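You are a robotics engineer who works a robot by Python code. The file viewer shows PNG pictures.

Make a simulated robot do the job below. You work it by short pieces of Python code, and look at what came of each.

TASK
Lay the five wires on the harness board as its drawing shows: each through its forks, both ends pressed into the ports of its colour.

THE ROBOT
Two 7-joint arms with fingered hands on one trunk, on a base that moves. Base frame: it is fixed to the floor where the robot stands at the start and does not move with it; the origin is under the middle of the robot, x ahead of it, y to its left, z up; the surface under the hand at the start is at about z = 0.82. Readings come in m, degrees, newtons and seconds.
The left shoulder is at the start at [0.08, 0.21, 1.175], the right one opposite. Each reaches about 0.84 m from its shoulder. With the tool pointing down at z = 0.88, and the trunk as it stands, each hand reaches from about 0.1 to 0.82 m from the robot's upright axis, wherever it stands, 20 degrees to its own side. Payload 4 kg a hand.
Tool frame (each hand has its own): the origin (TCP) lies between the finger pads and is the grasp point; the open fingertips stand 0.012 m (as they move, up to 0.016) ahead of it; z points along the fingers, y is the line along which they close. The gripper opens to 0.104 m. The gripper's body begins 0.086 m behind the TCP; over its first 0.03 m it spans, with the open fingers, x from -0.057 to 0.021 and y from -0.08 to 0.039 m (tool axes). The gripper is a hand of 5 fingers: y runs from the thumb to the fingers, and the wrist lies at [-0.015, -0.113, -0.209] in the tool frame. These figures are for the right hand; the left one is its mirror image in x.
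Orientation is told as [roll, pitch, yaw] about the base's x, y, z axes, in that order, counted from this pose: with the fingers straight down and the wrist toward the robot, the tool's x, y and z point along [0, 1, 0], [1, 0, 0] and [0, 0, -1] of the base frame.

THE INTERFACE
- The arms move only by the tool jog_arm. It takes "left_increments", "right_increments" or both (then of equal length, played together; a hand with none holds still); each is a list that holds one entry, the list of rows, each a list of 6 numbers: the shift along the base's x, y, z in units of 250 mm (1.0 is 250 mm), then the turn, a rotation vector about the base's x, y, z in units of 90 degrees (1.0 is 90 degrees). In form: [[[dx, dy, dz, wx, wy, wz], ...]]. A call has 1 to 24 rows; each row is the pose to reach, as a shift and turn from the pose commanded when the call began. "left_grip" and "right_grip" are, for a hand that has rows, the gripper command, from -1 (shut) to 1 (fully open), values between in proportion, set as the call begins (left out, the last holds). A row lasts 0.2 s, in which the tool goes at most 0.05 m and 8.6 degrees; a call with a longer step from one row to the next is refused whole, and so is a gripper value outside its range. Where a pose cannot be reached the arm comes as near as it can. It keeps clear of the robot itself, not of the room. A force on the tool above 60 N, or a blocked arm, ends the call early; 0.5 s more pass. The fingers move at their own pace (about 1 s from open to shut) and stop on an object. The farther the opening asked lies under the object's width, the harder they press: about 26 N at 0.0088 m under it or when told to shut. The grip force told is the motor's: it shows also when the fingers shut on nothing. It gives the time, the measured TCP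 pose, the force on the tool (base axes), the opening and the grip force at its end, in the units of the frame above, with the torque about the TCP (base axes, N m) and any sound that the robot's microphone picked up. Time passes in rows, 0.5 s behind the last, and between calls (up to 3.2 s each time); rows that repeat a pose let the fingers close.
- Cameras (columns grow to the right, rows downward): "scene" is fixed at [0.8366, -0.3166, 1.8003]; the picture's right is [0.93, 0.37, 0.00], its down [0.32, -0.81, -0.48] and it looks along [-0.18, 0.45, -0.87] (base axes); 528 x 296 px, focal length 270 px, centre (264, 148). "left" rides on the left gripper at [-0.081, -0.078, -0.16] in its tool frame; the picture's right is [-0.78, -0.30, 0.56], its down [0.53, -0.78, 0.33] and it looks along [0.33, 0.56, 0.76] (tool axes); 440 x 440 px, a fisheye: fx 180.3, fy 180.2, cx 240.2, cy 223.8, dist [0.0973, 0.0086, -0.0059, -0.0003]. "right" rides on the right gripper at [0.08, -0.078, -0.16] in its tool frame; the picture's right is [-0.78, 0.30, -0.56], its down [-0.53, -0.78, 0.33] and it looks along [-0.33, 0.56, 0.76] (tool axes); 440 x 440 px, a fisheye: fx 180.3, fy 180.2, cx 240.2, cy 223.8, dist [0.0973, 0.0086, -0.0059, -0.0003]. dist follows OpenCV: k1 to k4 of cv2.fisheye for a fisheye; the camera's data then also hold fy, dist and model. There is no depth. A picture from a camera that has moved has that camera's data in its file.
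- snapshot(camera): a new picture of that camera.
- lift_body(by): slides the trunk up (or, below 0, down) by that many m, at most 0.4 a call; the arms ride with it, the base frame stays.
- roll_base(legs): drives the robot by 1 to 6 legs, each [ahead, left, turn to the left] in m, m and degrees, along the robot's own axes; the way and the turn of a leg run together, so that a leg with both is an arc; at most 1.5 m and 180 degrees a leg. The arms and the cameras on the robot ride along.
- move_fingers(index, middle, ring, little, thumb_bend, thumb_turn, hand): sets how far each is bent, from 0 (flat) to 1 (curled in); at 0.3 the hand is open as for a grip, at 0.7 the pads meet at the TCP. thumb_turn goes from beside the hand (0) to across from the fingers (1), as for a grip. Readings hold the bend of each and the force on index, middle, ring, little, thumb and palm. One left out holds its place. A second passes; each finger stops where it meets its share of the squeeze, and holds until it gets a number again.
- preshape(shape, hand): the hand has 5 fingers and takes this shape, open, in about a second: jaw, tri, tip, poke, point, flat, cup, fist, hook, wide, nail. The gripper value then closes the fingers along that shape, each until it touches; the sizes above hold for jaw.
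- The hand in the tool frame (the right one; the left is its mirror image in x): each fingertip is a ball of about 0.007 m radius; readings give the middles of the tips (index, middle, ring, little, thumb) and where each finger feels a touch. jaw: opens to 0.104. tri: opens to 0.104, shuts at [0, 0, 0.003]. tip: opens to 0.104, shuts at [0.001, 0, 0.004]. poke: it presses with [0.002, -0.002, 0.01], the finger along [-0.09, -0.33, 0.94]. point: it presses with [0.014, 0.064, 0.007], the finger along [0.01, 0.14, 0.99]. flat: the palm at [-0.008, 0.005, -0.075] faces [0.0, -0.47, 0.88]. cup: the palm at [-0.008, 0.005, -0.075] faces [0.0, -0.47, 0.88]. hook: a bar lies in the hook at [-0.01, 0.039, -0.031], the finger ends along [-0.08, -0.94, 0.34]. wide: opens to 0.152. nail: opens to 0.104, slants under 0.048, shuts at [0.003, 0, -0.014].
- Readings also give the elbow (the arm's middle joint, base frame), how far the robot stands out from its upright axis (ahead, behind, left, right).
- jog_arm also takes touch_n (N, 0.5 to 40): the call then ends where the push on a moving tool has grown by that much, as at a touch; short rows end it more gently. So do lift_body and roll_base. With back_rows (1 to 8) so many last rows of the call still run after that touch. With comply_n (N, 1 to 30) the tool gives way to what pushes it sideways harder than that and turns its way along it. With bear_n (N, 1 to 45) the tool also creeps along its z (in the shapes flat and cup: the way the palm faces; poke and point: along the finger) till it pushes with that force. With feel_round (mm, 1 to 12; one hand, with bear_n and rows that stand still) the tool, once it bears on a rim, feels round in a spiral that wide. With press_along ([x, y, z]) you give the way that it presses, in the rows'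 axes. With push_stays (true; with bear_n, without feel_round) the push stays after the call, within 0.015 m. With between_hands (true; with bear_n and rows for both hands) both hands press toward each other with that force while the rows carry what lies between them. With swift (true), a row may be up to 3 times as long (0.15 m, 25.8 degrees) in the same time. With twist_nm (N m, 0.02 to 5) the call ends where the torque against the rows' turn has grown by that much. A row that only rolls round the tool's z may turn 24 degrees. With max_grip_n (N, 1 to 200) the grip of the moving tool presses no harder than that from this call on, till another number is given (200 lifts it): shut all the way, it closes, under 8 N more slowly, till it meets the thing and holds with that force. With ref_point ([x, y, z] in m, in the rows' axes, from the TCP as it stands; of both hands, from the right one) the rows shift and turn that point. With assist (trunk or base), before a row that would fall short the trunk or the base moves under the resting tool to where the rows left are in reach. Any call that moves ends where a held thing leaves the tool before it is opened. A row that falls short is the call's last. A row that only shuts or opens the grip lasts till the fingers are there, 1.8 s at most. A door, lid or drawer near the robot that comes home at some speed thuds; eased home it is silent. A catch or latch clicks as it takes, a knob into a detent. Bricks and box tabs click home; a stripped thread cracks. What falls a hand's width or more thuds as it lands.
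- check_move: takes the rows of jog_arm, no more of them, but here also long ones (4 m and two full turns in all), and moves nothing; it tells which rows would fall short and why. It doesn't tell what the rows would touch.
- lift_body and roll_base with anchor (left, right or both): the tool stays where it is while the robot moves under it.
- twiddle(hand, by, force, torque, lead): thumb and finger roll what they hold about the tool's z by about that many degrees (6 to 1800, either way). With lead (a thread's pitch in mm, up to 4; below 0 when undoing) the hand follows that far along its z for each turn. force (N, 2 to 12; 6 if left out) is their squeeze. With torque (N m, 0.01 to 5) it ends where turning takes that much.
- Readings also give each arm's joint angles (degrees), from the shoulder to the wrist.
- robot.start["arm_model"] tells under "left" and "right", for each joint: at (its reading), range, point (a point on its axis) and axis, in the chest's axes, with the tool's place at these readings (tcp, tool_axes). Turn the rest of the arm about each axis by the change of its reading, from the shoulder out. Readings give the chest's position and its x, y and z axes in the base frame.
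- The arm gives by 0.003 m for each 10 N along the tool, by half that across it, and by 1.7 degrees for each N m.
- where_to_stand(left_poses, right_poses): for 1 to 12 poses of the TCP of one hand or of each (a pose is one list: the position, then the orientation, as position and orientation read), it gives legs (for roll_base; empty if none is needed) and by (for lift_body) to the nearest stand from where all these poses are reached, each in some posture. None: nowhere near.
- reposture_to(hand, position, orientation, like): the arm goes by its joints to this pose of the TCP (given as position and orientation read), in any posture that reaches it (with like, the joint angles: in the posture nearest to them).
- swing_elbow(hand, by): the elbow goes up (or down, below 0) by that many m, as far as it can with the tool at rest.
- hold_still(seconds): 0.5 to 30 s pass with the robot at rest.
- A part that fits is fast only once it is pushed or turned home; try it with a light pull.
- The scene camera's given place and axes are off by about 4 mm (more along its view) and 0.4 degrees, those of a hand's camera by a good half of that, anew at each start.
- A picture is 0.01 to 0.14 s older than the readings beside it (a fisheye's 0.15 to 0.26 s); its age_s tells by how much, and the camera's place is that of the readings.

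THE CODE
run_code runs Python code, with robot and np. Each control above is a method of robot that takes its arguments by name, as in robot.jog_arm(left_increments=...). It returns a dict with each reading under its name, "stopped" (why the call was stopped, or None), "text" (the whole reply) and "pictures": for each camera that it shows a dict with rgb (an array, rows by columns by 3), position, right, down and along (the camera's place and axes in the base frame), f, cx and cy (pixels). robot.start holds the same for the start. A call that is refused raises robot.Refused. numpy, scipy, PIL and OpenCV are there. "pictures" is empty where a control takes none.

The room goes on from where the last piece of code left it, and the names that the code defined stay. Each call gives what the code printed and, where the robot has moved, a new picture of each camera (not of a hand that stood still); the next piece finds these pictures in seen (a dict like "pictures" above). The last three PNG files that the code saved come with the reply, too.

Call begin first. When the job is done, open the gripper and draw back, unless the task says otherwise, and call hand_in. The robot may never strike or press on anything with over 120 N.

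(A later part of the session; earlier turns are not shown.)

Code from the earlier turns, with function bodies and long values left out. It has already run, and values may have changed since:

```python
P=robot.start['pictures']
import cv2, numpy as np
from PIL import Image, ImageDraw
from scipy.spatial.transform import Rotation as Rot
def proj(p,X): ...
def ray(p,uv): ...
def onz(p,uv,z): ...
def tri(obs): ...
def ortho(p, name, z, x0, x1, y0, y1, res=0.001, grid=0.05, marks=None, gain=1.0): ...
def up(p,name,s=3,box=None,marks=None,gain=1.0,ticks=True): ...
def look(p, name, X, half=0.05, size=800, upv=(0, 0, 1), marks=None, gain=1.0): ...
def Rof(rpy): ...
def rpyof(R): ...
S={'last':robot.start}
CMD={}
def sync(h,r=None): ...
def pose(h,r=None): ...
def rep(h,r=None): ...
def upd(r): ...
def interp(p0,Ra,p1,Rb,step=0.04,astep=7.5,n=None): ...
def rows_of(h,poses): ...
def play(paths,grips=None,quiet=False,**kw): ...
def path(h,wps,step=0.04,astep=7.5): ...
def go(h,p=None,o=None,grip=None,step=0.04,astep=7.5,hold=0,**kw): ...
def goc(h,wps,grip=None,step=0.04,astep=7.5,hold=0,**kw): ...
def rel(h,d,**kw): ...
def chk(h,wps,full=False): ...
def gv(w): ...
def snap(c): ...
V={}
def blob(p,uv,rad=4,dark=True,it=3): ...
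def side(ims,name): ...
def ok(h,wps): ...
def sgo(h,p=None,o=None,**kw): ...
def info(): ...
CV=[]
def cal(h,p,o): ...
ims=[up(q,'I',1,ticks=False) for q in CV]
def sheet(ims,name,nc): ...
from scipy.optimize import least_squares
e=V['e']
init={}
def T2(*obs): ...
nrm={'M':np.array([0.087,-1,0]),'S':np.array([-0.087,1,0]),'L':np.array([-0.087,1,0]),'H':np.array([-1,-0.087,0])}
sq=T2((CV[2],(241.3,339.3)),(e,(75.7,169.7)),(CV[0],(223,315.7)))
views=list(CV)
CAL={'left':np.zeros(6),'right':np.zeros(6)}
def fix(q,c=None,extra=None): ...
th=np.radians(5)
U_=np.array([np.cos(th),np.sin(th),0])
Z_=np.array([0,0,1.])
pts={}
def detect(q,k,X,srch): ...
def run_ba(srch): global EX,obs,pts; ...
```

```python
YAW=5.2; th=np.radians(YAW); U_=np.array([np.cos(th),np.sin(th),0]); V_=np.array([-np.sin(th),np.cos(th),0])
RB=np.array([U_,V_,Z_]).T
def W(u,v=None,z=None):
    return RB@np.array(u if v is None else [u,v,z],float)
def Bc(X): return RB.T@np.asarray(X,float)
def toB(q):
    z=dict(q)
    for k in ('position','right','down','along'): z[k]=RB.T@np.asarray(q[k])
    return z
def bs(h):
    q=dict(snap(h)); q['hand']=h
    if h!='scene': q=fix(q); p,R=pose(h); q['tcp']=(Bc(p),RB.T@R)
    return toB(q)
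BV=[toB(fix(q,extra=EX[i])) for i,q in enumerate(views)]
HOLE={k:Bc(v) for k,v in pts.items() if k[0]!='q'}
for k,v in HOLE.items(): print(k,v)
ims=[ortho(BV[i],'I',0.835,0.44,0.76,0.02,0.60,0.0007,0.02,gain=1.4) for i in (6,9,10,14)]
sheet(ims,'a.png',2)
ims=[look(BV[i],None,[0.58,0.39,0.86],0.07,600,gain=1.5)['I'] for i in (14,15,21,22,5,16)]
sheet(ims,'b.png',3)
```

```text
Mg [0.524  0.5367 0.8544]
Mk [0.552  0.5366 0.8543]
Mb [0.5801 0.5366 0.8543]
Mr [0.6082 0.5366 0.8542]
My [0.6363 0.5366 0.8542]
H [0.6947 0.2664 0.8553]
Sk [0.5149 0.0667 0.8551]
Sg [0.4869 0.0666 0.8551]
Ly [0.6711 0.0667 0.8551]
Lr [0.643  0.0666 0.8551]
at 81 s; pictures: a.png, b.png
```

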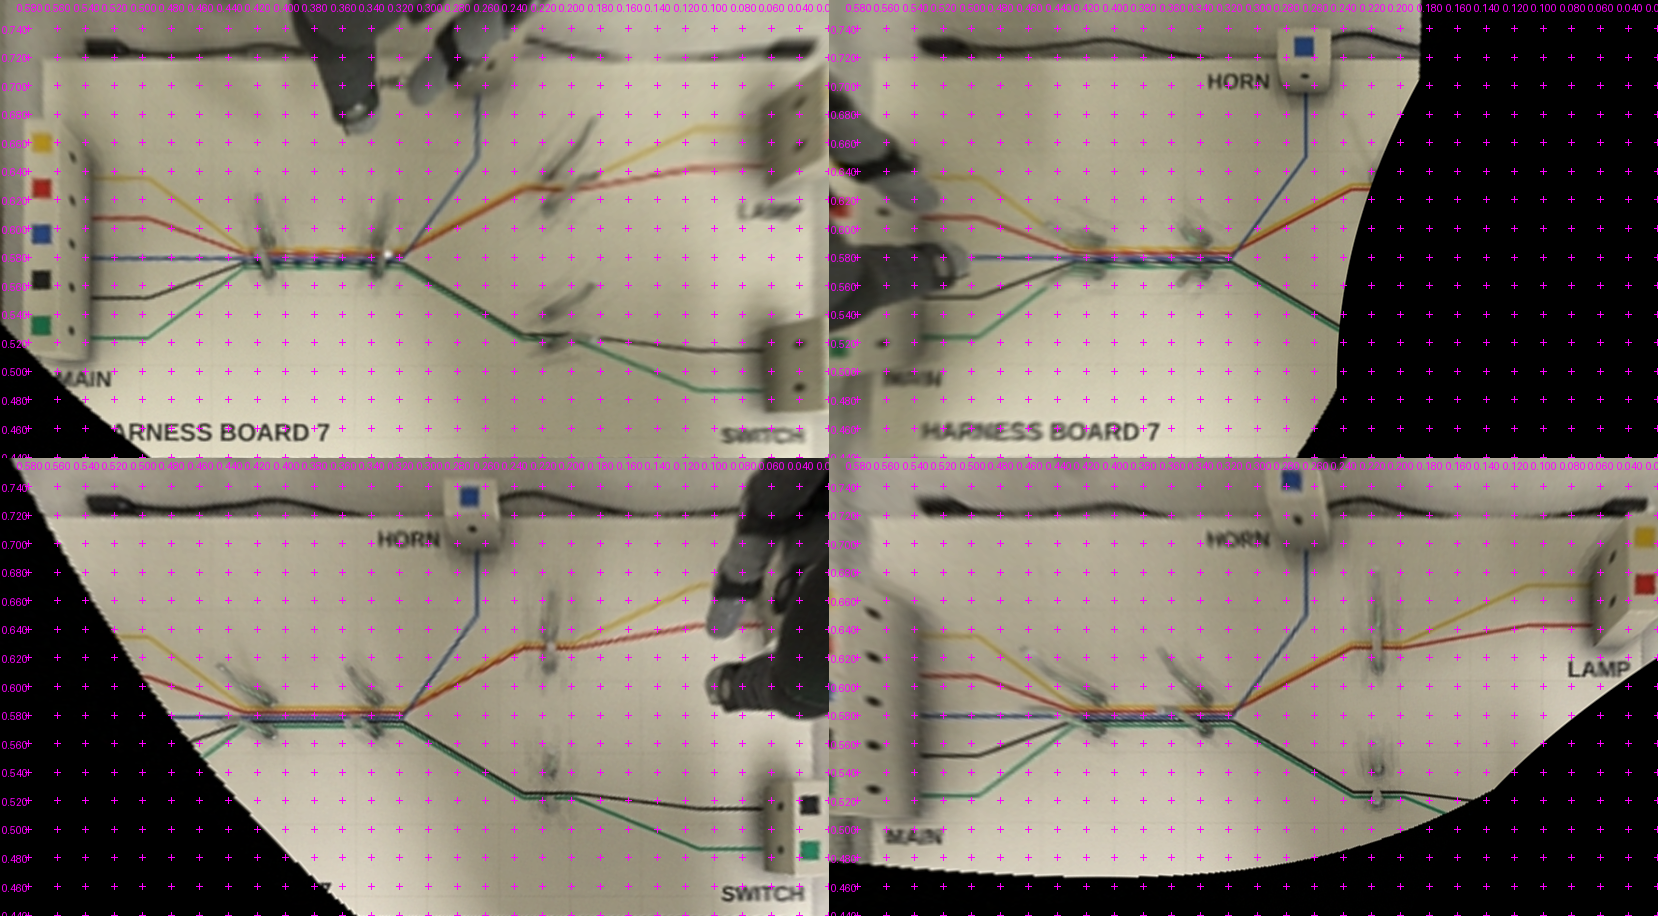

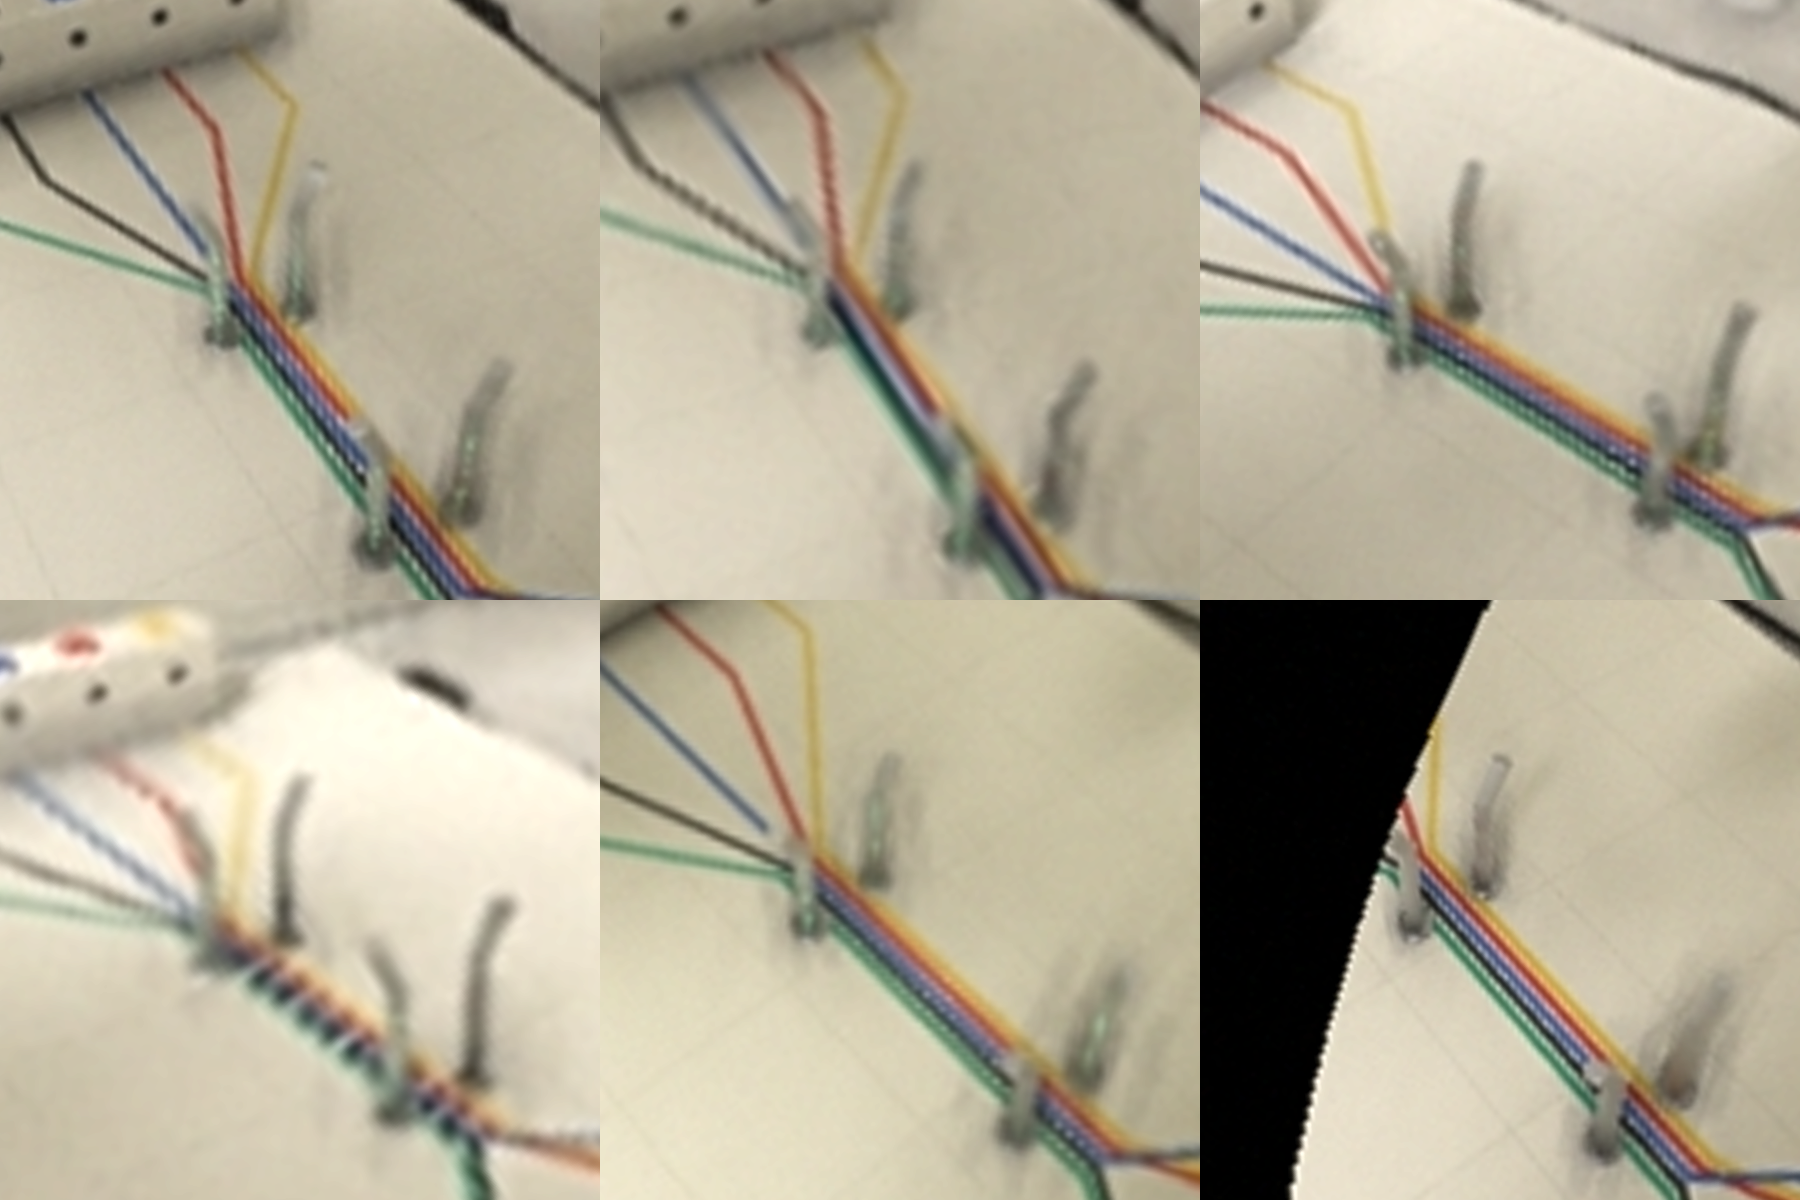

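```python
def RofB(o): return RB@(np.asarray(o) if np.ndim(o)==2 else Rof(o))
def bp(h,r=None):
    p,R=pose(h,r); return Bc(p),RB.T@R
def bc(h): return Bc(CMD[h][0]),RB.T@CMD[h][1]
def rep(h,r=None):
    r=r or S['last']; p,R=bp(h,r)
    print(h[0].upper(),'t',r.get('clock'),'p',p,'o',np.round(rpyof(R),1),'F',np.round(Bc(r[h+'_contact_force']),1),'open',r[h+'_opening'],'g',r[h+'_grasp_force'],'ff',[r[h+'_finger forces'][i] for i in (0,1,4)],'stop',r['stopped'], r.get('sound',''))
def wp(w):
    p,o=w if isinstance(w,tuple) else (w,None)
    return (None if p is None else W(p), None if o is None else RofB(o))
def mv(h,*wps,grip=None,step=0.04,astep=7.5,hold=0,check=True,**kw):
    ws=[wp(w) for w in wps]
    if check and not ok(h,ws): raise RuntimeError('not in reach')
    return goc(h,ws,grip=grip,step=step,astep=astep,hold=hold,**kw)
def mr(h,d,**kw): return mv(h,bc(h)[0]+np.asarray(d,float),**kw)
def both_paths(L,R,step=0.04,astep=7.5):
    out={'left':[],'right':[]}; cur={h:CMD[h] for h in out}
    for wl,wr in zip(L,R):
        tg={}
        for h,w in (('left',wl),('right',wr)):
            p,o=wp(w); tg[h]=(cur[h][0] if p is None else p,cur[h][1] if o is None else o)
        n=max(len(interp(*cur[h],*tg[h],step,astep)) for h in out)
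        for h in out: out[h]+=interp(*cur[h],*tg[h],n=n); cur[h]=tg[h]
    return out
def ok2(L,R):
    for st,a in ((0.06,12),(0.12,25),(0.3,45)):
        P_=both_paths(L,R,st,a)
        if len(P_['left'])<=24: break
    r=robot.check_move(left_increments=[rows_of('left',P_['left'])],right_increments=[rows_of('right',P_['right'])])
    good='fall short' not in r['text']
    if not good: print('\n'.join(l[:400] for l in r['text'].split('\n') if 'fingertips' not in l))
    return good
def mv2(L,R,grips=None,step=0.04,astep=7.5,hold=0,check=True,**kw):
    if check and not ok2(L,R): raise RuntimeError('not in reach')
    P_=both_paths(L,R,step,astep)
    for h in P_: P_[h]+=[P_[h][-1]]*hold
    return play(P_,grips,**kw)
mv2([([0.80,0.50,0.95],[15,0,0])],[([0.80,0.09,0.97],[0,0,0])],hold=2); info()
a=bs('left'); b=bs('right'); s=bs('scene')
ims=[ortho(a,'I',0.826,0.69,0.79,0.48,0.58,0.00015,0.01,gain=1.5),ortho(b,'I',0.826,0.69,0.79,0.0,0.10,0.00015,0.01,gain=1.5)]
sheet(ims,'a.png',2)
sheet([ortho(x,'I',0.826,0.68,1.02,-0.30,0.66,0.0007,0.04,gain=1.4) for x in (a,b,s)],'b.png',1)
```

```text
L t 83.7 p [0.798  0.4999 0.9496] o [14.7  0.1 -0.1] F [-0.2  0.6  0. ] open 0.0112 g 0.0 ff [0.0, 0.0, 0.0] stop None 
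R t 83.7 p [0.7977 0.0896 0.9698] o [ 0.2 -0.1 -0.2] F [-0.2  0.2  0.1] open 0.0092 g 0.0 ff [0.0, 0.0, 0.1] stop None 
   left_elbow [0.3429, 0.4605, 1.1387]
   right_elbow [0.4974, -0.1028, 1.249]
   left_joint angles [44.3, 71.7, -62.8, 39.8, 50.3, -53.2, -12.1]
   right_joint angles [-14.1, 89.9, -111.5, 32.8, 76.7, -54.5, 58.3]
   stands out [0.729, 0.27, 0.538, 0.286]
   robot x, y, heading [0.1082, 0.0202, 5.0]
   chest position [0.1132, 0.0221, 1.2404]
   trunk travel left (down, up) [-0.614, 0.226]
at 84 s; pictures: scene, right, left, a.png, b.png
```

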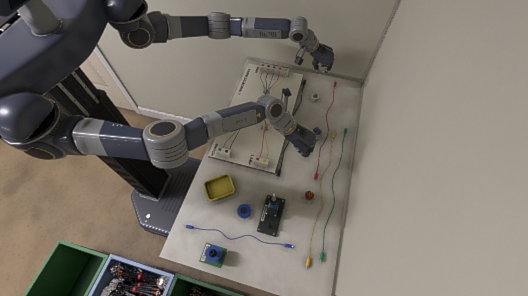

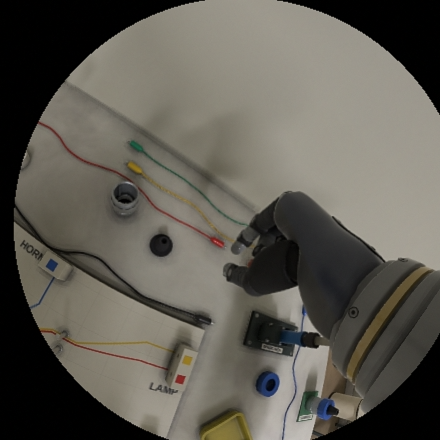

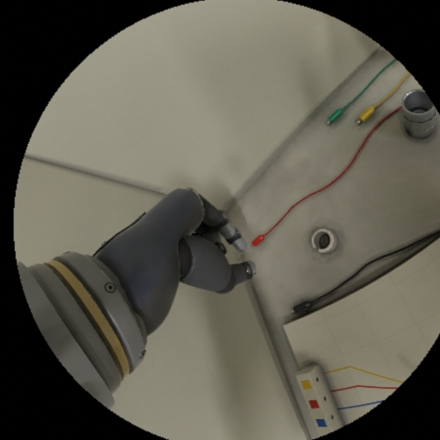

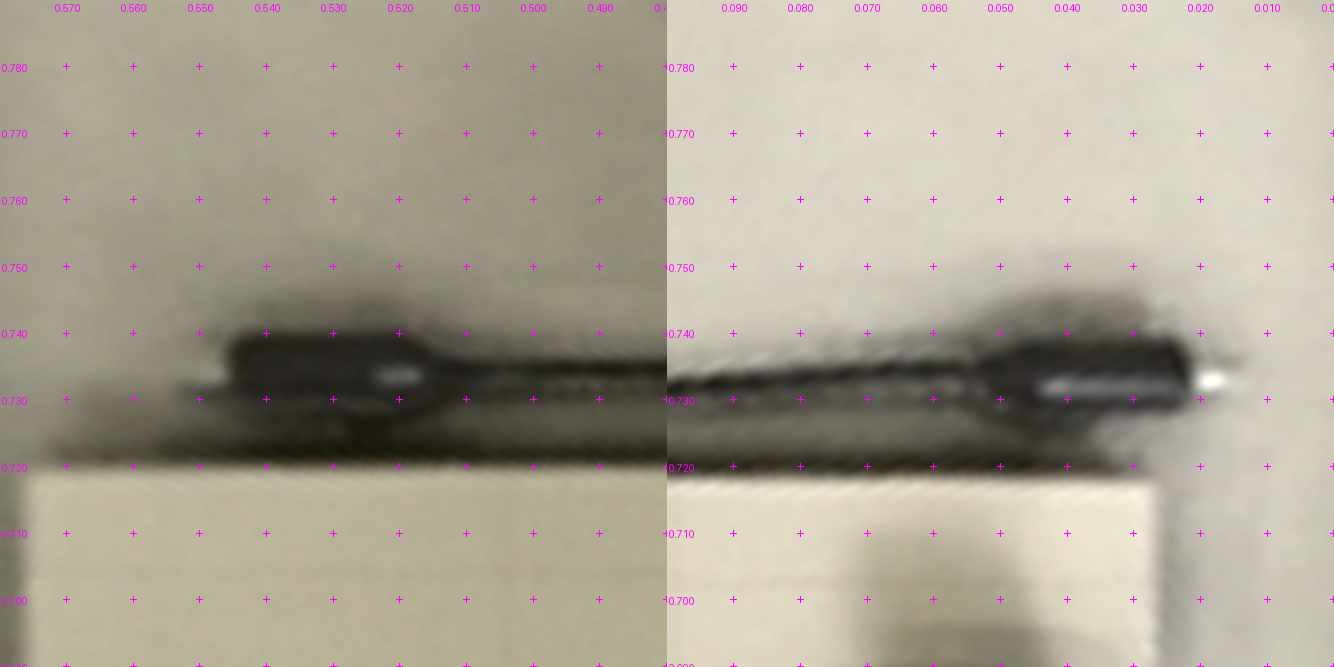

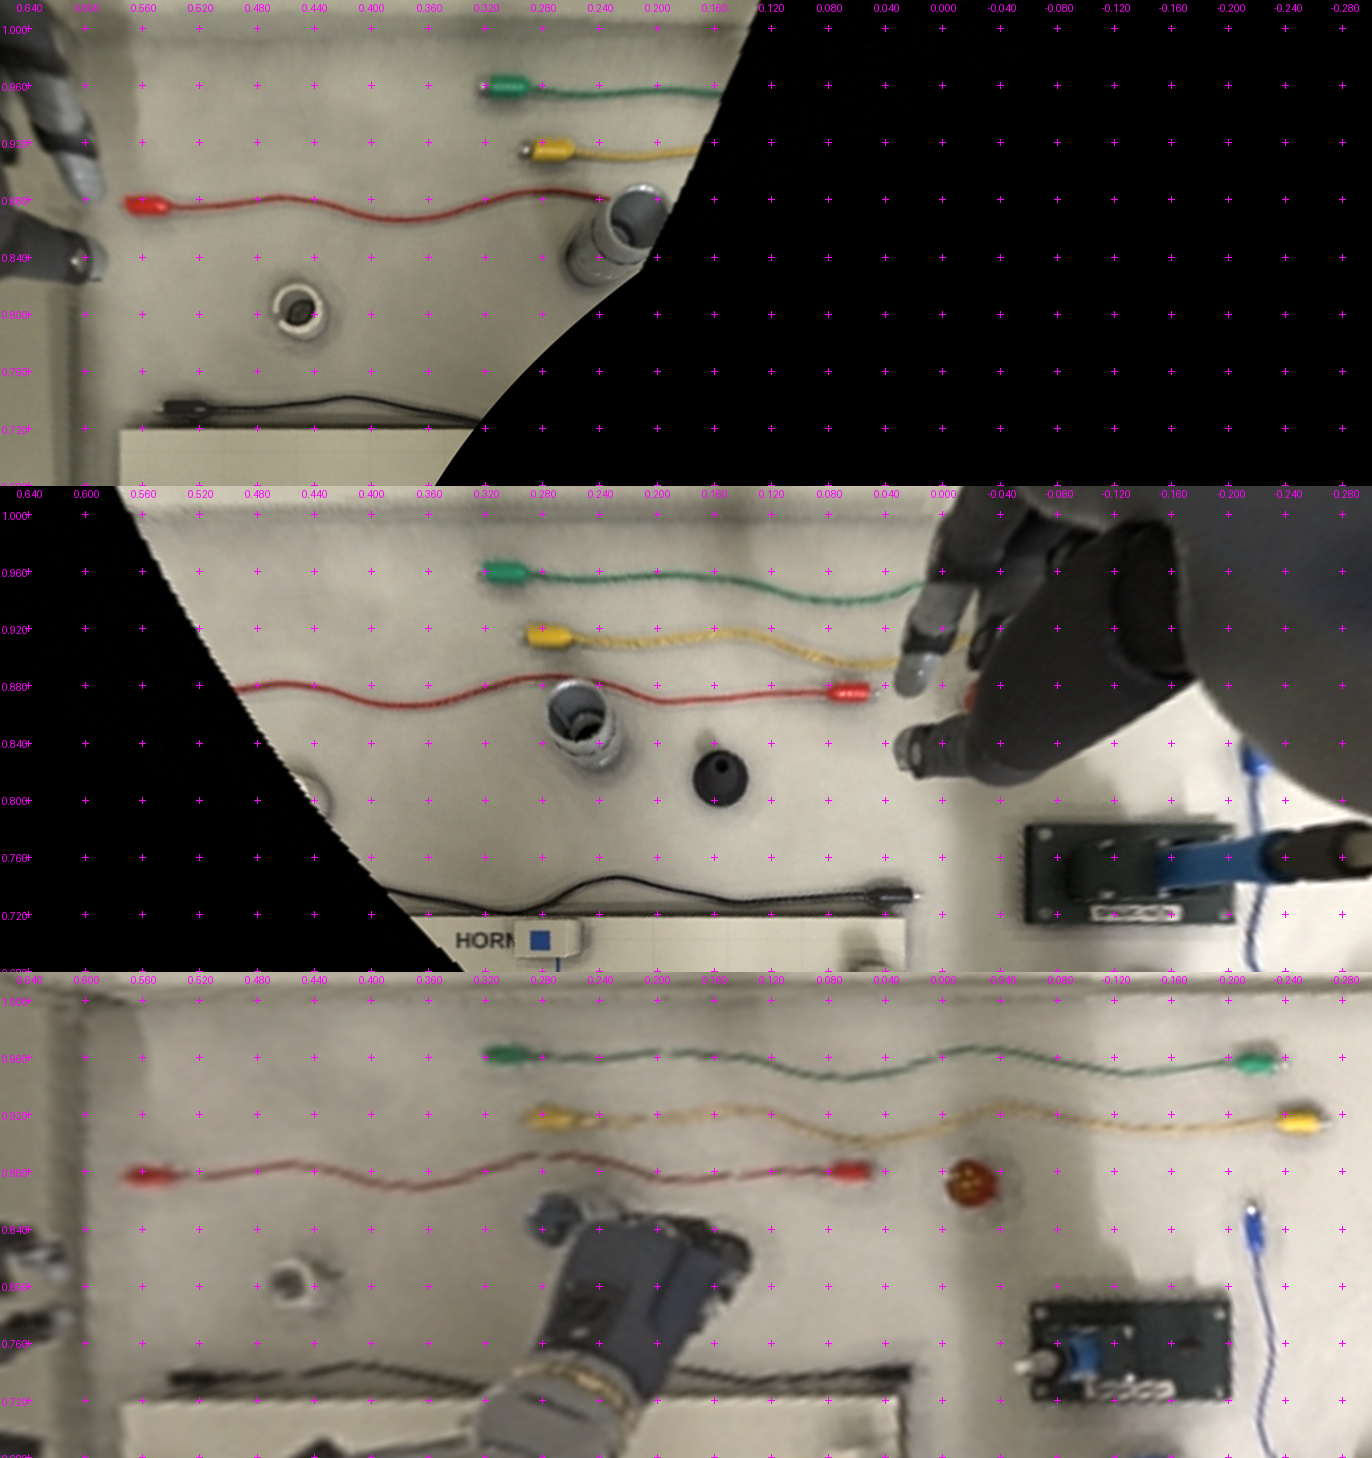

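```python
mv2([([0.66,0.46,1.03],[0,0,-20])],[([0.62,0.12,1.0],[30,0,0])])
print(ok2([([0.66,0.42,1.05],[0,0,-30])],[([0.60,0.28,0.98],[75,0,0])]))
```

```text
L t 86.0 p [0.6585 0.4594 1.0319] o [  0.1   0.  -20. ] F [-0.6  0.6  0.1] open 0.0112 g 0.0 ff [0.0, 0.0, 0.1] stop None 
R t 86.0 p [0.6168 0.1201 1.001 ] o [30.2 -0.  -0.3] F [ 0.2  0.3 -0.3] open 0.0092 g 0.0 ff [0.1, 0.1, 0.0] stop None 
True
at 86 s; pictures: scene, right, left
```

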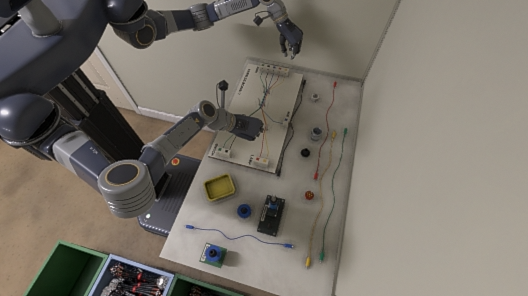

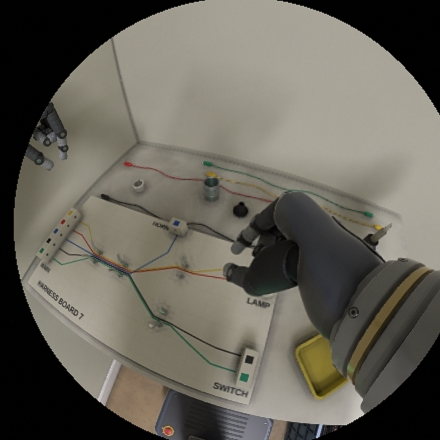

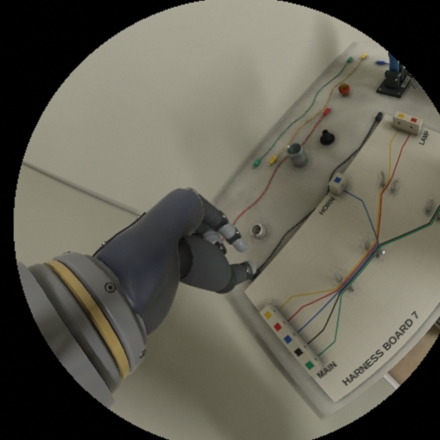

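```python
mv2([([0.66,0.42,1.05],[0,0,-30])],[([0.60,0.29,0.98],[75,0,0])],grips={'right':gv(0.022)},hold=3)
def intool(q,h):
    p,R=bp(h); z=dict(q)
    z['position']=R.T@(q['position']-p)
    for k in ('right','down','along'): z[k]=R.T@q[k]
    return z
def perm(q,M):
    z=dict(q)
    for k in ('position','right','down','along'): z[k]=M@q[k]
    return z
a=bs('left'); t=intool(a,'right'); print(t['position'])
# picture: up = -tool z, left = tool y ; plane tool x = 0
M=np.array([[0,0,-1],[0,1,0],[1,0,0.]])
I1=ortho(perm(t,M),'I',0.0,-0.03,0.15,-0.10,0.07,0.00025,0.01,gain=1.8)
print(S['last']['right_fingertips'])
upd(robot.preshape(shape='tri',hand='right')); mv('right',None,grip=gv(0.022),hold=5)
a=bs('left'); t=intool(a,'right')
I2=ortho(perm(t,M),'I',0.0,-0.03,0.15,-0.10,0.07,0.00025,0.01,gain=1.8)
print(S['last']['right_fingertips'])
side([I1,I2],'a.png')
```

```text
L t 88.6 p [0.658  0.4213 1.049 ] o [  0.1   0.1 -29.8] F [ 0.1 -0.1 -0.4] open 0.0112 g 0.0 ff [0.0, 0.0, 0.0] stop None 
R t 88.6 p [0.5995 0.2899 0.9796] o [74.8  0.  -0.2] F [-0.7 -0.6  1.1] open 0.02 g 0.0 ff [0.0, 0.1, 0.0] stop None 
[ 0.2437 -0.0474  0.0376]
[[-0.0001, 0.0182, 0.0045], [-0.0092, -0.0031, -0.0468], [-0.0255, -0.0069, -0.0549], [-0.0365, -0.0076, -0.0619], [0.0002, -0.0195, 0.0026]]
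R t 92.0 p [0.5993 0.2888 0.9778] o [74.8  0.  -0.3] F [ 0.1 -0.  -0.3] open 0.0212 g 0.1 ff [0.0, 0.1, 0.0] stop None 
[[0.0084, 0.018, 0.0039], [-0.0095, 0.0178, 0.0034], [-0.0255, -0.0069, -0.0549], [-0.0365, -0.0076, -0.0619], [-0.0003, -0.019, 0.0026]]
at 92 s; pictures: scene, right, left, a.png
```

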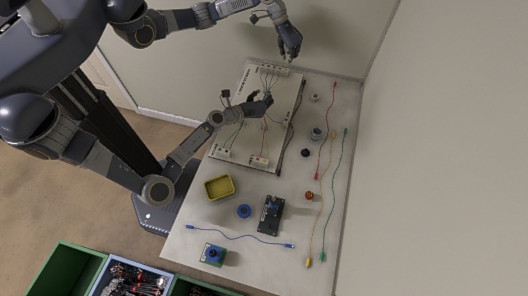

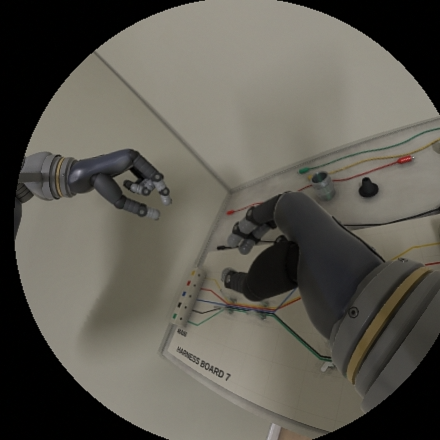

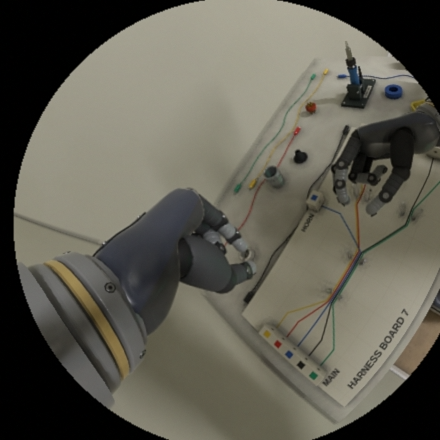

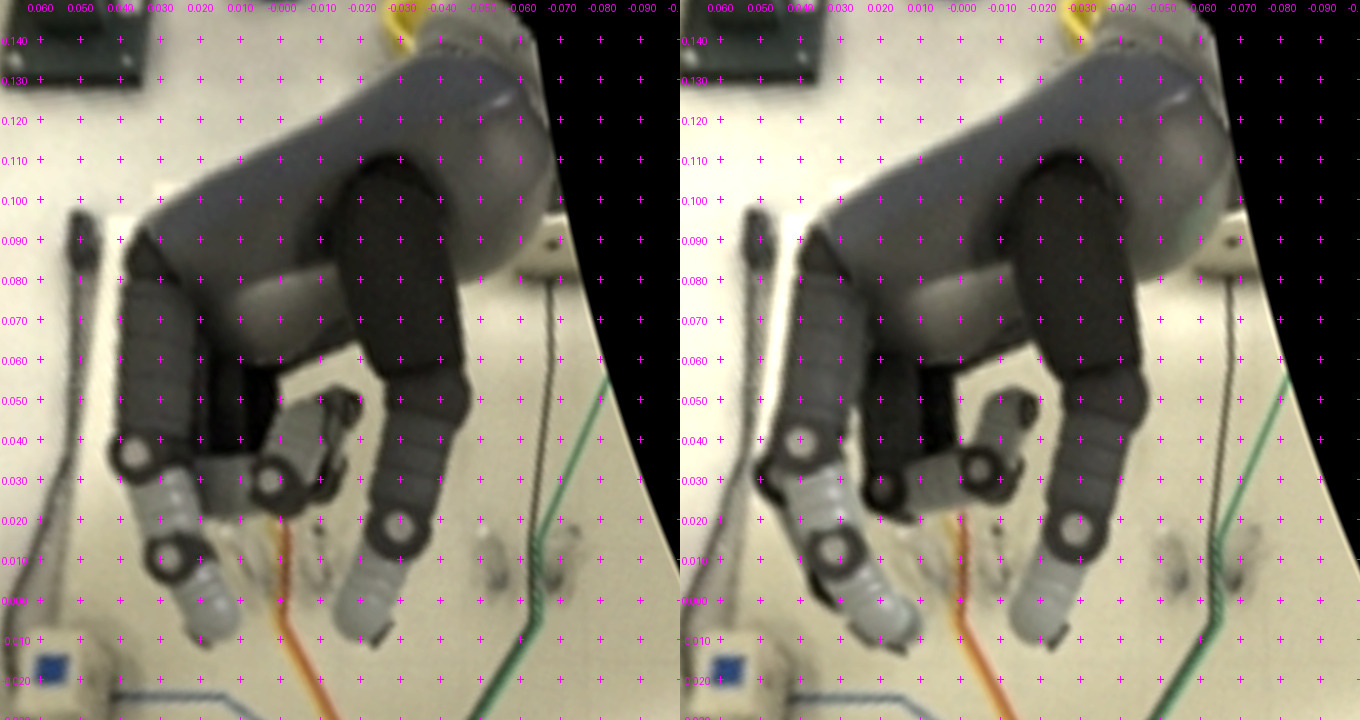

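```python
upd(robot.preshape(shape='tip',hand='right')); mv('right',None,grip=gv(0.026),hold=4,quiet=True)
mv2([([0.66,0.48,1.06],[10,0,0])],[([0.62,0.10,1.06],[0,0,0])],grips={'left':gv(0.026)})
def base(legs=None,by=None):
    if legs is not None:
        r=upd(robot.roll_base(legs=legs)); print('roll',r['stopped'],r['robot x, y, heading'])
    if by is not None:
        r=upd(robot.lift_body(by=by)); print('lift',r['stopped'],r['chest position'])
    sync('left'); sync('right')
base([[0.08,0,0]],-0.07); rep('left'); rep('right')
print(ok2([([0.876,0.535,0.90],[20,0,0]),([0.876,0.555,0.83],[20,0,0])],[([0.875,0.065,0.90],[0,0,0]),([0.875,0.065,0.83],[0,0,0])]))
mv2([([0.86,0.52,0.92],[20,0,0])],[([0.86,0.065,0.93],[0,0,0])],hold=2); info()
a=bs('left'); b=bs('right')
ims=[ortho(a,'I',0.826,0.84,0.91,0.52,0.59,0.0001,0.01,gain=1.5),ortho(b,'I',0.826,0.84,0.91,0.03,0.10,0.0001,0.01,gain=1.3)]
sheet(ims,'a.png',2)
```

```text
L t 98.0 p [0.6582 0.4789 1.0611] o [ 9.9  0.  -0.1] F [ 0.1  1.  -0.3] open 0.0261 g 0.0 ff [0.0, 0.0, 0.1] stop None 
R t 98.0 p [0.6195 0.1013 1.059 ] o [ 0.   0.1 -0.2] F [ 0.4  0.3 -0.5] open 0.0246 g 0.0 ff [0.0, 0.1, 0.0] stop None 
roll None [0.1887, 0.0246, 4.9]
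lift None [0.1933, 0.0302, 1.17]
L t 101.2 p [0.7401 0.4793 0.991 ] o [10.  -0.1 -0.2] F [ 0.3 -1.4  0.4] open 0.0261 g 0.1 ff [0.1, 0.0, 0.0] stop None 
R t 101.2 p [0.6993 0.0987 0.9902] o [ 0.1  0.1 -0.1] F [ 0.2  0.9 -1.2] open 0.0246 g 0.1 ff [0.1, 0.0, 0.1] stop None 
True
L t 103.0 p [0.8602 0.5196 0.9194] o [20.2  0.2 -0. ] F [-0.2 -0.6  0.8] open 0.0261 g 0.1 ff [0.0, 0.0, 0.0] stop None 
R t 103.0 p [0.8613 0.0651 0.9285] o [ 0.1  0.1 -0.1] F [-0.2 -0.1 -0.6] open 0.0246 g 0.2 ff [0.1, 0.0, 0.0] stop None 
   left_elbow [0.404, 0.484, 1.0721]
   right_elbow [0.5858, -0.1383, 1.1836]
   left_joint angles [49.2, 73.1, -63.6, 48.9, 45.3, -58.2, -9.6]
   right_joint angles [-5.3, 91.6, -102.0, 46.6, 67.2, -60.9, 61.6]
   stands out [0.714, 0.27, 0.552, 0.279]
   robot x, y, heading [0.1885, 0.0246, 4.9]
   chest position [0.194, 0.0288, 1.1707]
   trunk travel left (down, up) [-0.544, 0.296]
at 103 s; pictures: scene, right, left, a.png
```

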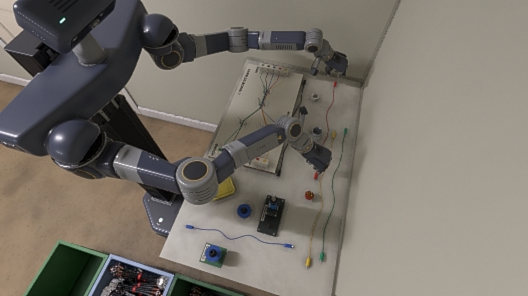

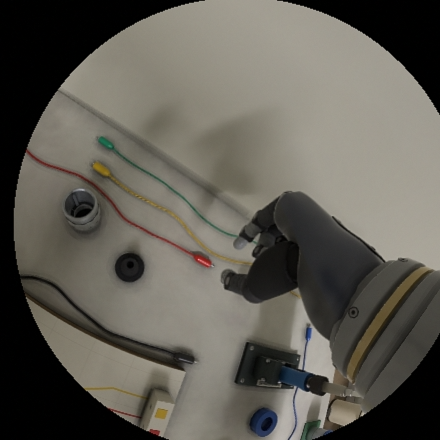

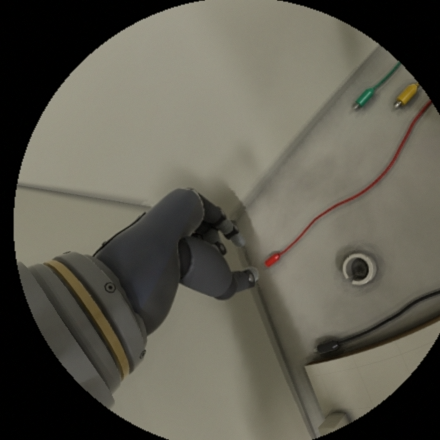

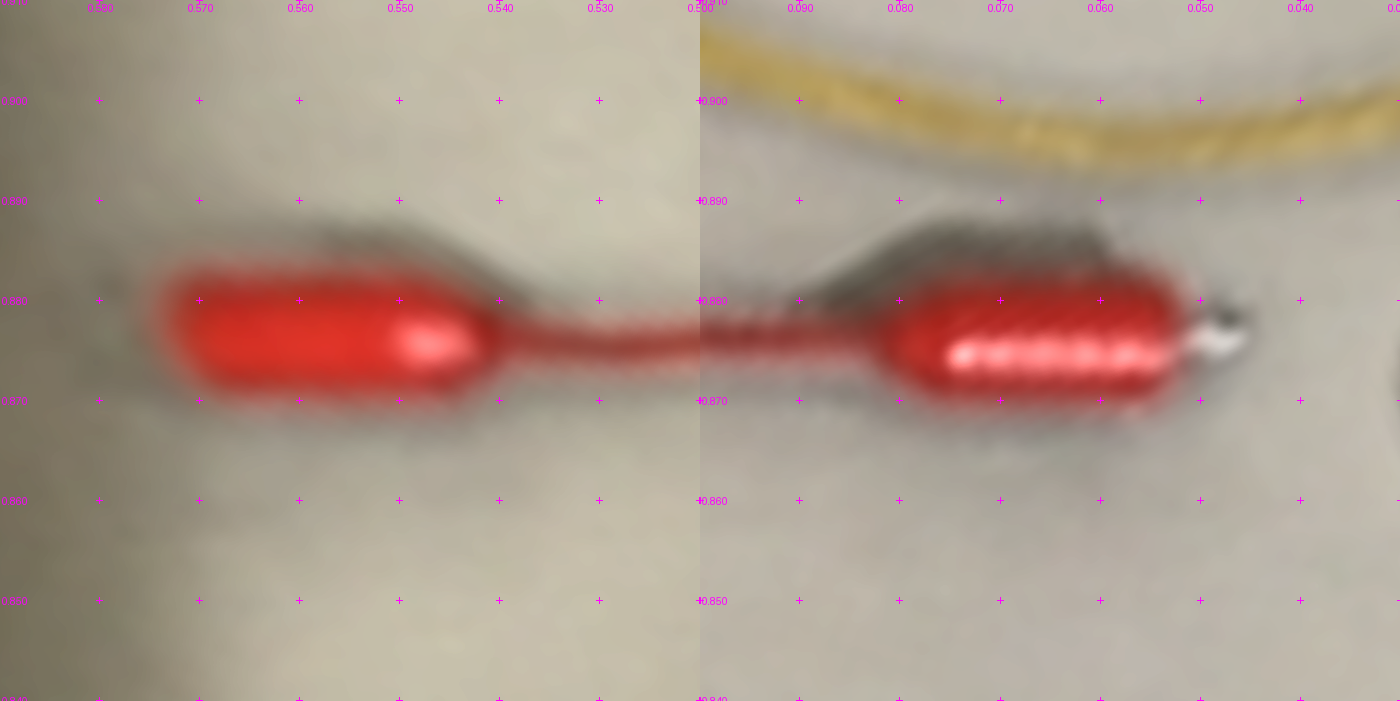

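```python
def tips(h):
    p,R=bp(h); t=np.array(S['last'][h+'_fingertips']); return p+t[0]@R.T, p+t[4]@R.T
def tcp_for(X,o,off=(0,0,0.004)): return np.asarray(X,float)-Rof(o)@np.array(off)
o=[0,0,0]
mv('right',(tcp_for([0.875,0.067,0.845],o),o),grip=gv(0.020),hold=3)
print(tips('right'))
b=bs('right'); I1=up(b,'I',6,(180,200,300,320),marks=list(tips('right'))+[[0.876,0.067,0.826]],gain=1.5)
r=mv('right',(tcp_for([0.875,0.067,0.822],o),o),step=0.002,touch_n=2.0)
print(tips('right')); print(r['text'][:1500])
b=bs('right'); I2=up(b,'I',6,(180,200,300,320),marks=list(tips('right'))+[[0.876,0.067,0.826]],gain=1.5)
side([I1,I2],'a.png')
```

```text
R t 104.2 p [0.8761 0.0679 0.8461] o [ 0.1  0.1 -0.1] F [-0.6  0.1  0.4] open 0.0201 g 0.1 ff [0.0, 0.0, 0.0] stop None 
(array([0.8924, 0.0674, 0.8416]), array([0.8586, 0.0678, 0.8438]))
R t 106.8 p [0.8772 0.0683 0.8331] o [ 0.1  0.2 -0.1] F [-0.2  0.1  0. ] open 0.0201 g 0.1 ff [0.1, 0.0, 0.2] stop stopped in row 10 (right hand): the force on the tool changed by as much as was asked; the commanded pose now lies on the row's line, as far along as the tool got 
(array([0.8936, 0.0678, 0.8285]), array([0.8597, 0.0682, 0.8309]))
clock: 106.8
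left_position: [0.8097, 0.595, 0.9197]
left_orientation: [20.2, 0.2, 5.2]
left_contact_force: [-0.1, -0.1, -0.6]
left_torque: [0.02, -0.01, 0.03]
left_opening: 0.0261
left_grasp_force: 0.2
left_shape: tip
left_bend: [0.6, 0.93, 0.95, 0.96, 0.6, 1.0]
left_finger forces: [0.1, 0.0, 0.0, 0.0, 0.0, 0.0]
left_fingertips: [[-0.0001, 0.0201, 0.0044], [0.0091, -0.0039, -0.0477], [0.0242, -0.0072, -0.0552], [0.037, -0.0084, -0.0624], [0.0005, -0.021, 0.0022]]
left_joint angles: [49.1, 72.6, -63.8, 48.7, 45.1, -57.5, -9.6]
left_elbow: [0.4045, 0.4814, 1.0797]
right_position: [0.8674, 0.1475, 0.8331]
right_orientation: [0.1, 0.2, 5.1]
right_contact_force: [-0.2, 0.1, 0.0]
right_torque: [0.0, 0.01, -0.05]
right_opening: 0.0201
right_grasp_force: 0.1
right_shape: tip
right_bend: [0.62, 0.93, 0.95, 0.96, 0.62, 1.0]
right_finger forces: [0.1, 0.0, 0.0, 0.1, 0.2, 0.0]
right_fingertips: [[-0.0005, 0.0164, 0.0045], [-0.0078, -0.0043, -0.047], [-0.0255, -0.0069, -0.0549], [-0.0365, -0.0074, -0.0623], [-0.0001, -0.0175, 0.0023]]
right_joint angles: [-11.3, 79.5, -102.5, 32.4, 62.3, -50.6, 59.8]
right_elbow: [0.5811, -0.1134, 1.1268]
right joints allow a turn about the tool's z of: [20.0, -50.0]
trunk travel left (down, up): [-0.551, 0.289]
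robot x, y, heading: [0.1885, 0.0246, 4.9]
stands out: [0.728, 0.27, 0.552, 0.284]
chest position: [0.1945, 0.0285, 1.1767]
chest axes: [[0.9963, 0.086, -0.0035], [-0.0861, 0.9963, -0.0015], [0.0033, 0.0018, 1.0]]
stopped in row 10 (right hand): t
at 107 s; pictures: scene, right, a.png
```

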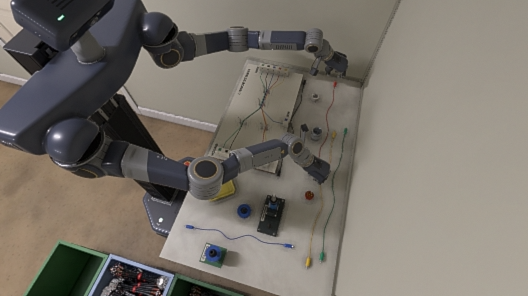

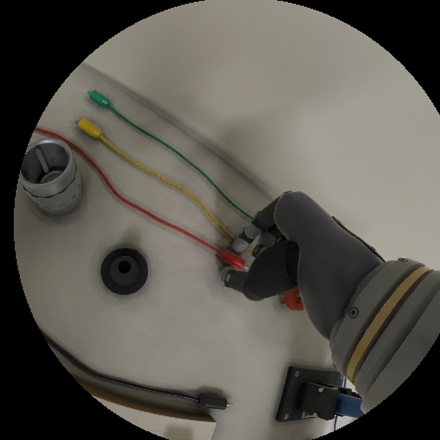

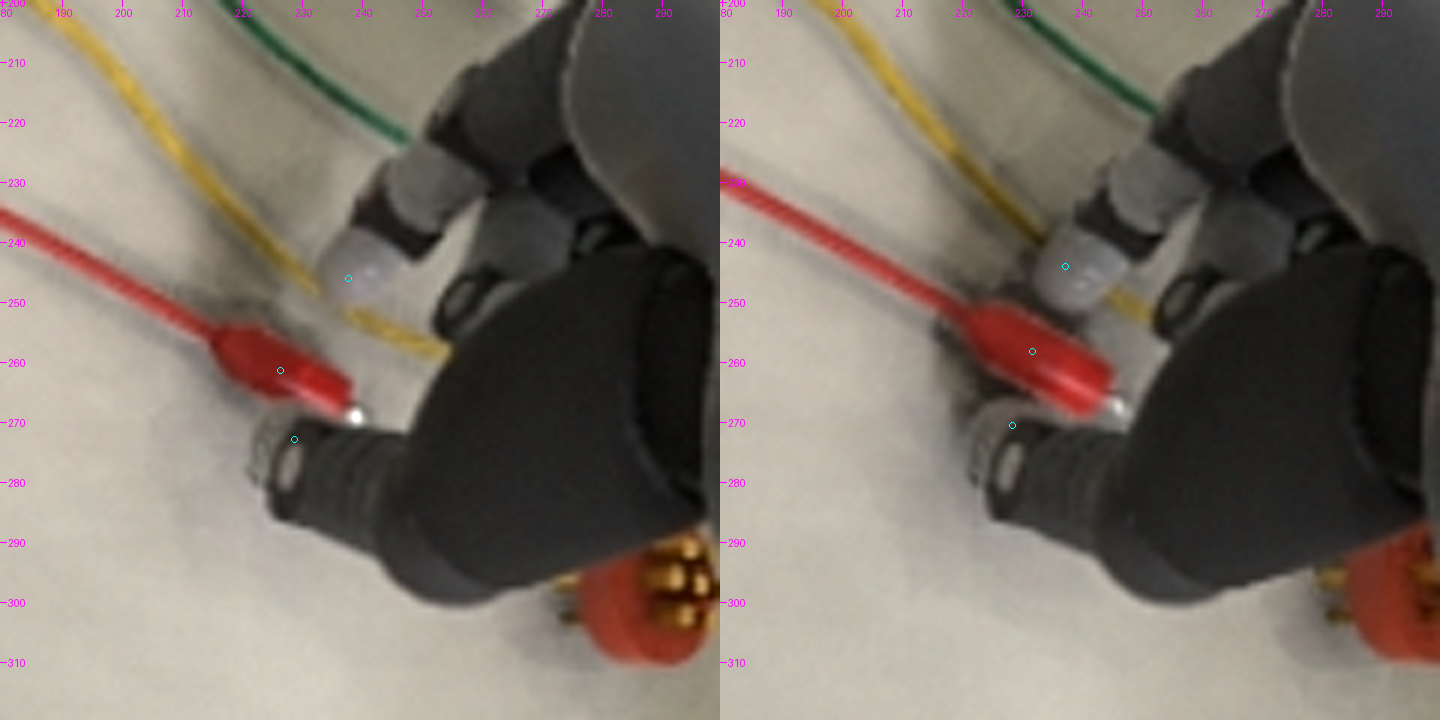

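```python
def servo(h,p,o,tol=0.0005,n=3,quiet=True,**kw):
    p=np.asarray(p,float); Rt=Rof(o) if np.ndim(o)==1 else o
    for i in range(n+1):
        pm,Rm=bp(h); pc,Rc=bc(h); e=p-pm; er=Rt@Rm.T
        if i>0 and np.abs(e).max()<tol and Rot.from_matrix(er).magnitude()<0.008: break
        if i==n: break
        r=mv(h,(pc+e,er@Rc),hold=1,quiet=True,check=np.linalg.norm(e)>0.02,**kw)
        if r['stopped']: break
    if not quiet: rep(h)
    return S['last']
servo('right',[0.8745,0.0672,0.8345],[0,0,0],quiet=False)
for i in range(4):
    r=mr('right',[0,0,-0.001],hold=3); print('   ',tips('right'))
    if S['last']['right_contact_force'][2]>2: break
```

```text
R t 108.5 p [0.8753 0.0682 0.8343] o [ 0.2 -0.2  0.2] F [ 0.2 -0.  -0.1] open 0.0201 g 0.0 ff [0.0, 0.0, 0.0] stop None 
R t 109.4 p [0.8745 0.0667 0.8325] o [ 0.3 -0.2  0.2] F [ 0.3 -0.8  0.4] open 0.0201 g 0.0 ff [0.1, 0.0, 0.0] stop None 
    (array([0.891 , 0.0663, 0.8281]), array([0.8571, 0.0666, 0.8301]))
R t 110.4 p [0.8751 0.0686 0.833 ] o [ 0.3 -0.2  0.2] F [-1.2 -0.4  1.7] open 0.0198 g 0.0 ff [0.0, 0.0, 1.1] stop None 
    (array([0.8915, 0.0681, 0.8286]), array([0.8576, 0.0684, 0.8306]))
R t 111.4 p [0.8749 0.0683 0.8327] o [ 0.3 -0.2  0.2] F [ 1.  -0.1  2. ] open 0.0221 g 0.0 ff [1.8, 0.1, 0.0] stop None 
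    (array([0.8913, 0.0679, 0.8283]), array([0.8571, 0.0681, 0.8307]))
R t 112.5 p [0.8735 0.0676 0.8325] o [ 0.3 -0.1  0.2] F [-0.  -0.2  4.4] open 0.0199 g 0.0 ff [0.8, 0.0, 3.3] stop None 
    (array([0.8899, 0.0672, 0.828 ]), array([0.8553, 0.0679, 0.8298]))
at 113 s; pictures: scene
```

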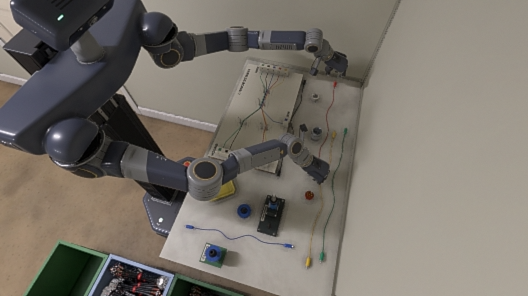

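```python
mr('right',[0,0,0.0025],hold=2)
mv('right',None,grip=-1,hold=6); print(S['last']['right_fingertips'],tips('right'))
b=bs('right'); I1=up(b,'I',6,(180,200,300,320),marks=list(tips('right')),gain=1.5)
mr('right',[0,0.003,0.02],step=0.005,hold=2); print(S['last']['right_fingertips'])
b=bs('right'); I2=up(b,'I',6,(180,200,300,320),marks=list(tips('right')),gain=1.5)
side([I1,I2],'a.png')
```

```text
R t 113.6 p [0.874  0.0675 0.8326] o [ 0.2 -0.2  0.2] F [-0.8 -0.1  0.9] open 0.0208 g 0.1 ff [0.0, 0.0, 0.2] stop None 
R t 115.5 p [0.8743 0.0687 0.8346] o [ 0.3 -0.2  0.2] F [0.5 0.5 3.7] open 0.006 g 25.8 ff [20.5, 0.1, 21.2] stop None 
[[0.0008, 0.008, 0.0037], [-0.0085, -0.0031, -0.0571], [-0.0242, -0.0069, -0.0644], [-0.036, -0.0082, -0.0689], [-0.0013, -0.0086, 0.0024]] (array([0.8823, 0.0696, 0.8309]), array([0.8657, 0.0674, 0.8322]))
R t 116.7 p [0.8738 0.0699 0.8407] o [ 0.3 -0.2  0.2] F [-0.6 -0.3 -0.5] open 0.0 g 26.0 ff [0.1, 0.0, 0.1] stop stopped in row 4 (right hand): the held thing left the tool; the commanded pose is now the measured one 
[[0.0016, 0.0054, 0.0039], [-0.0086, -0.0036, -0.0491], [-0.0244, -0.0074, -0.0562], [-0.0361, -0.0082, -0.0646], [-0.0004, -0.0018, 0.0016]]
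at 117 s; pictures: scene, right, a.png
```

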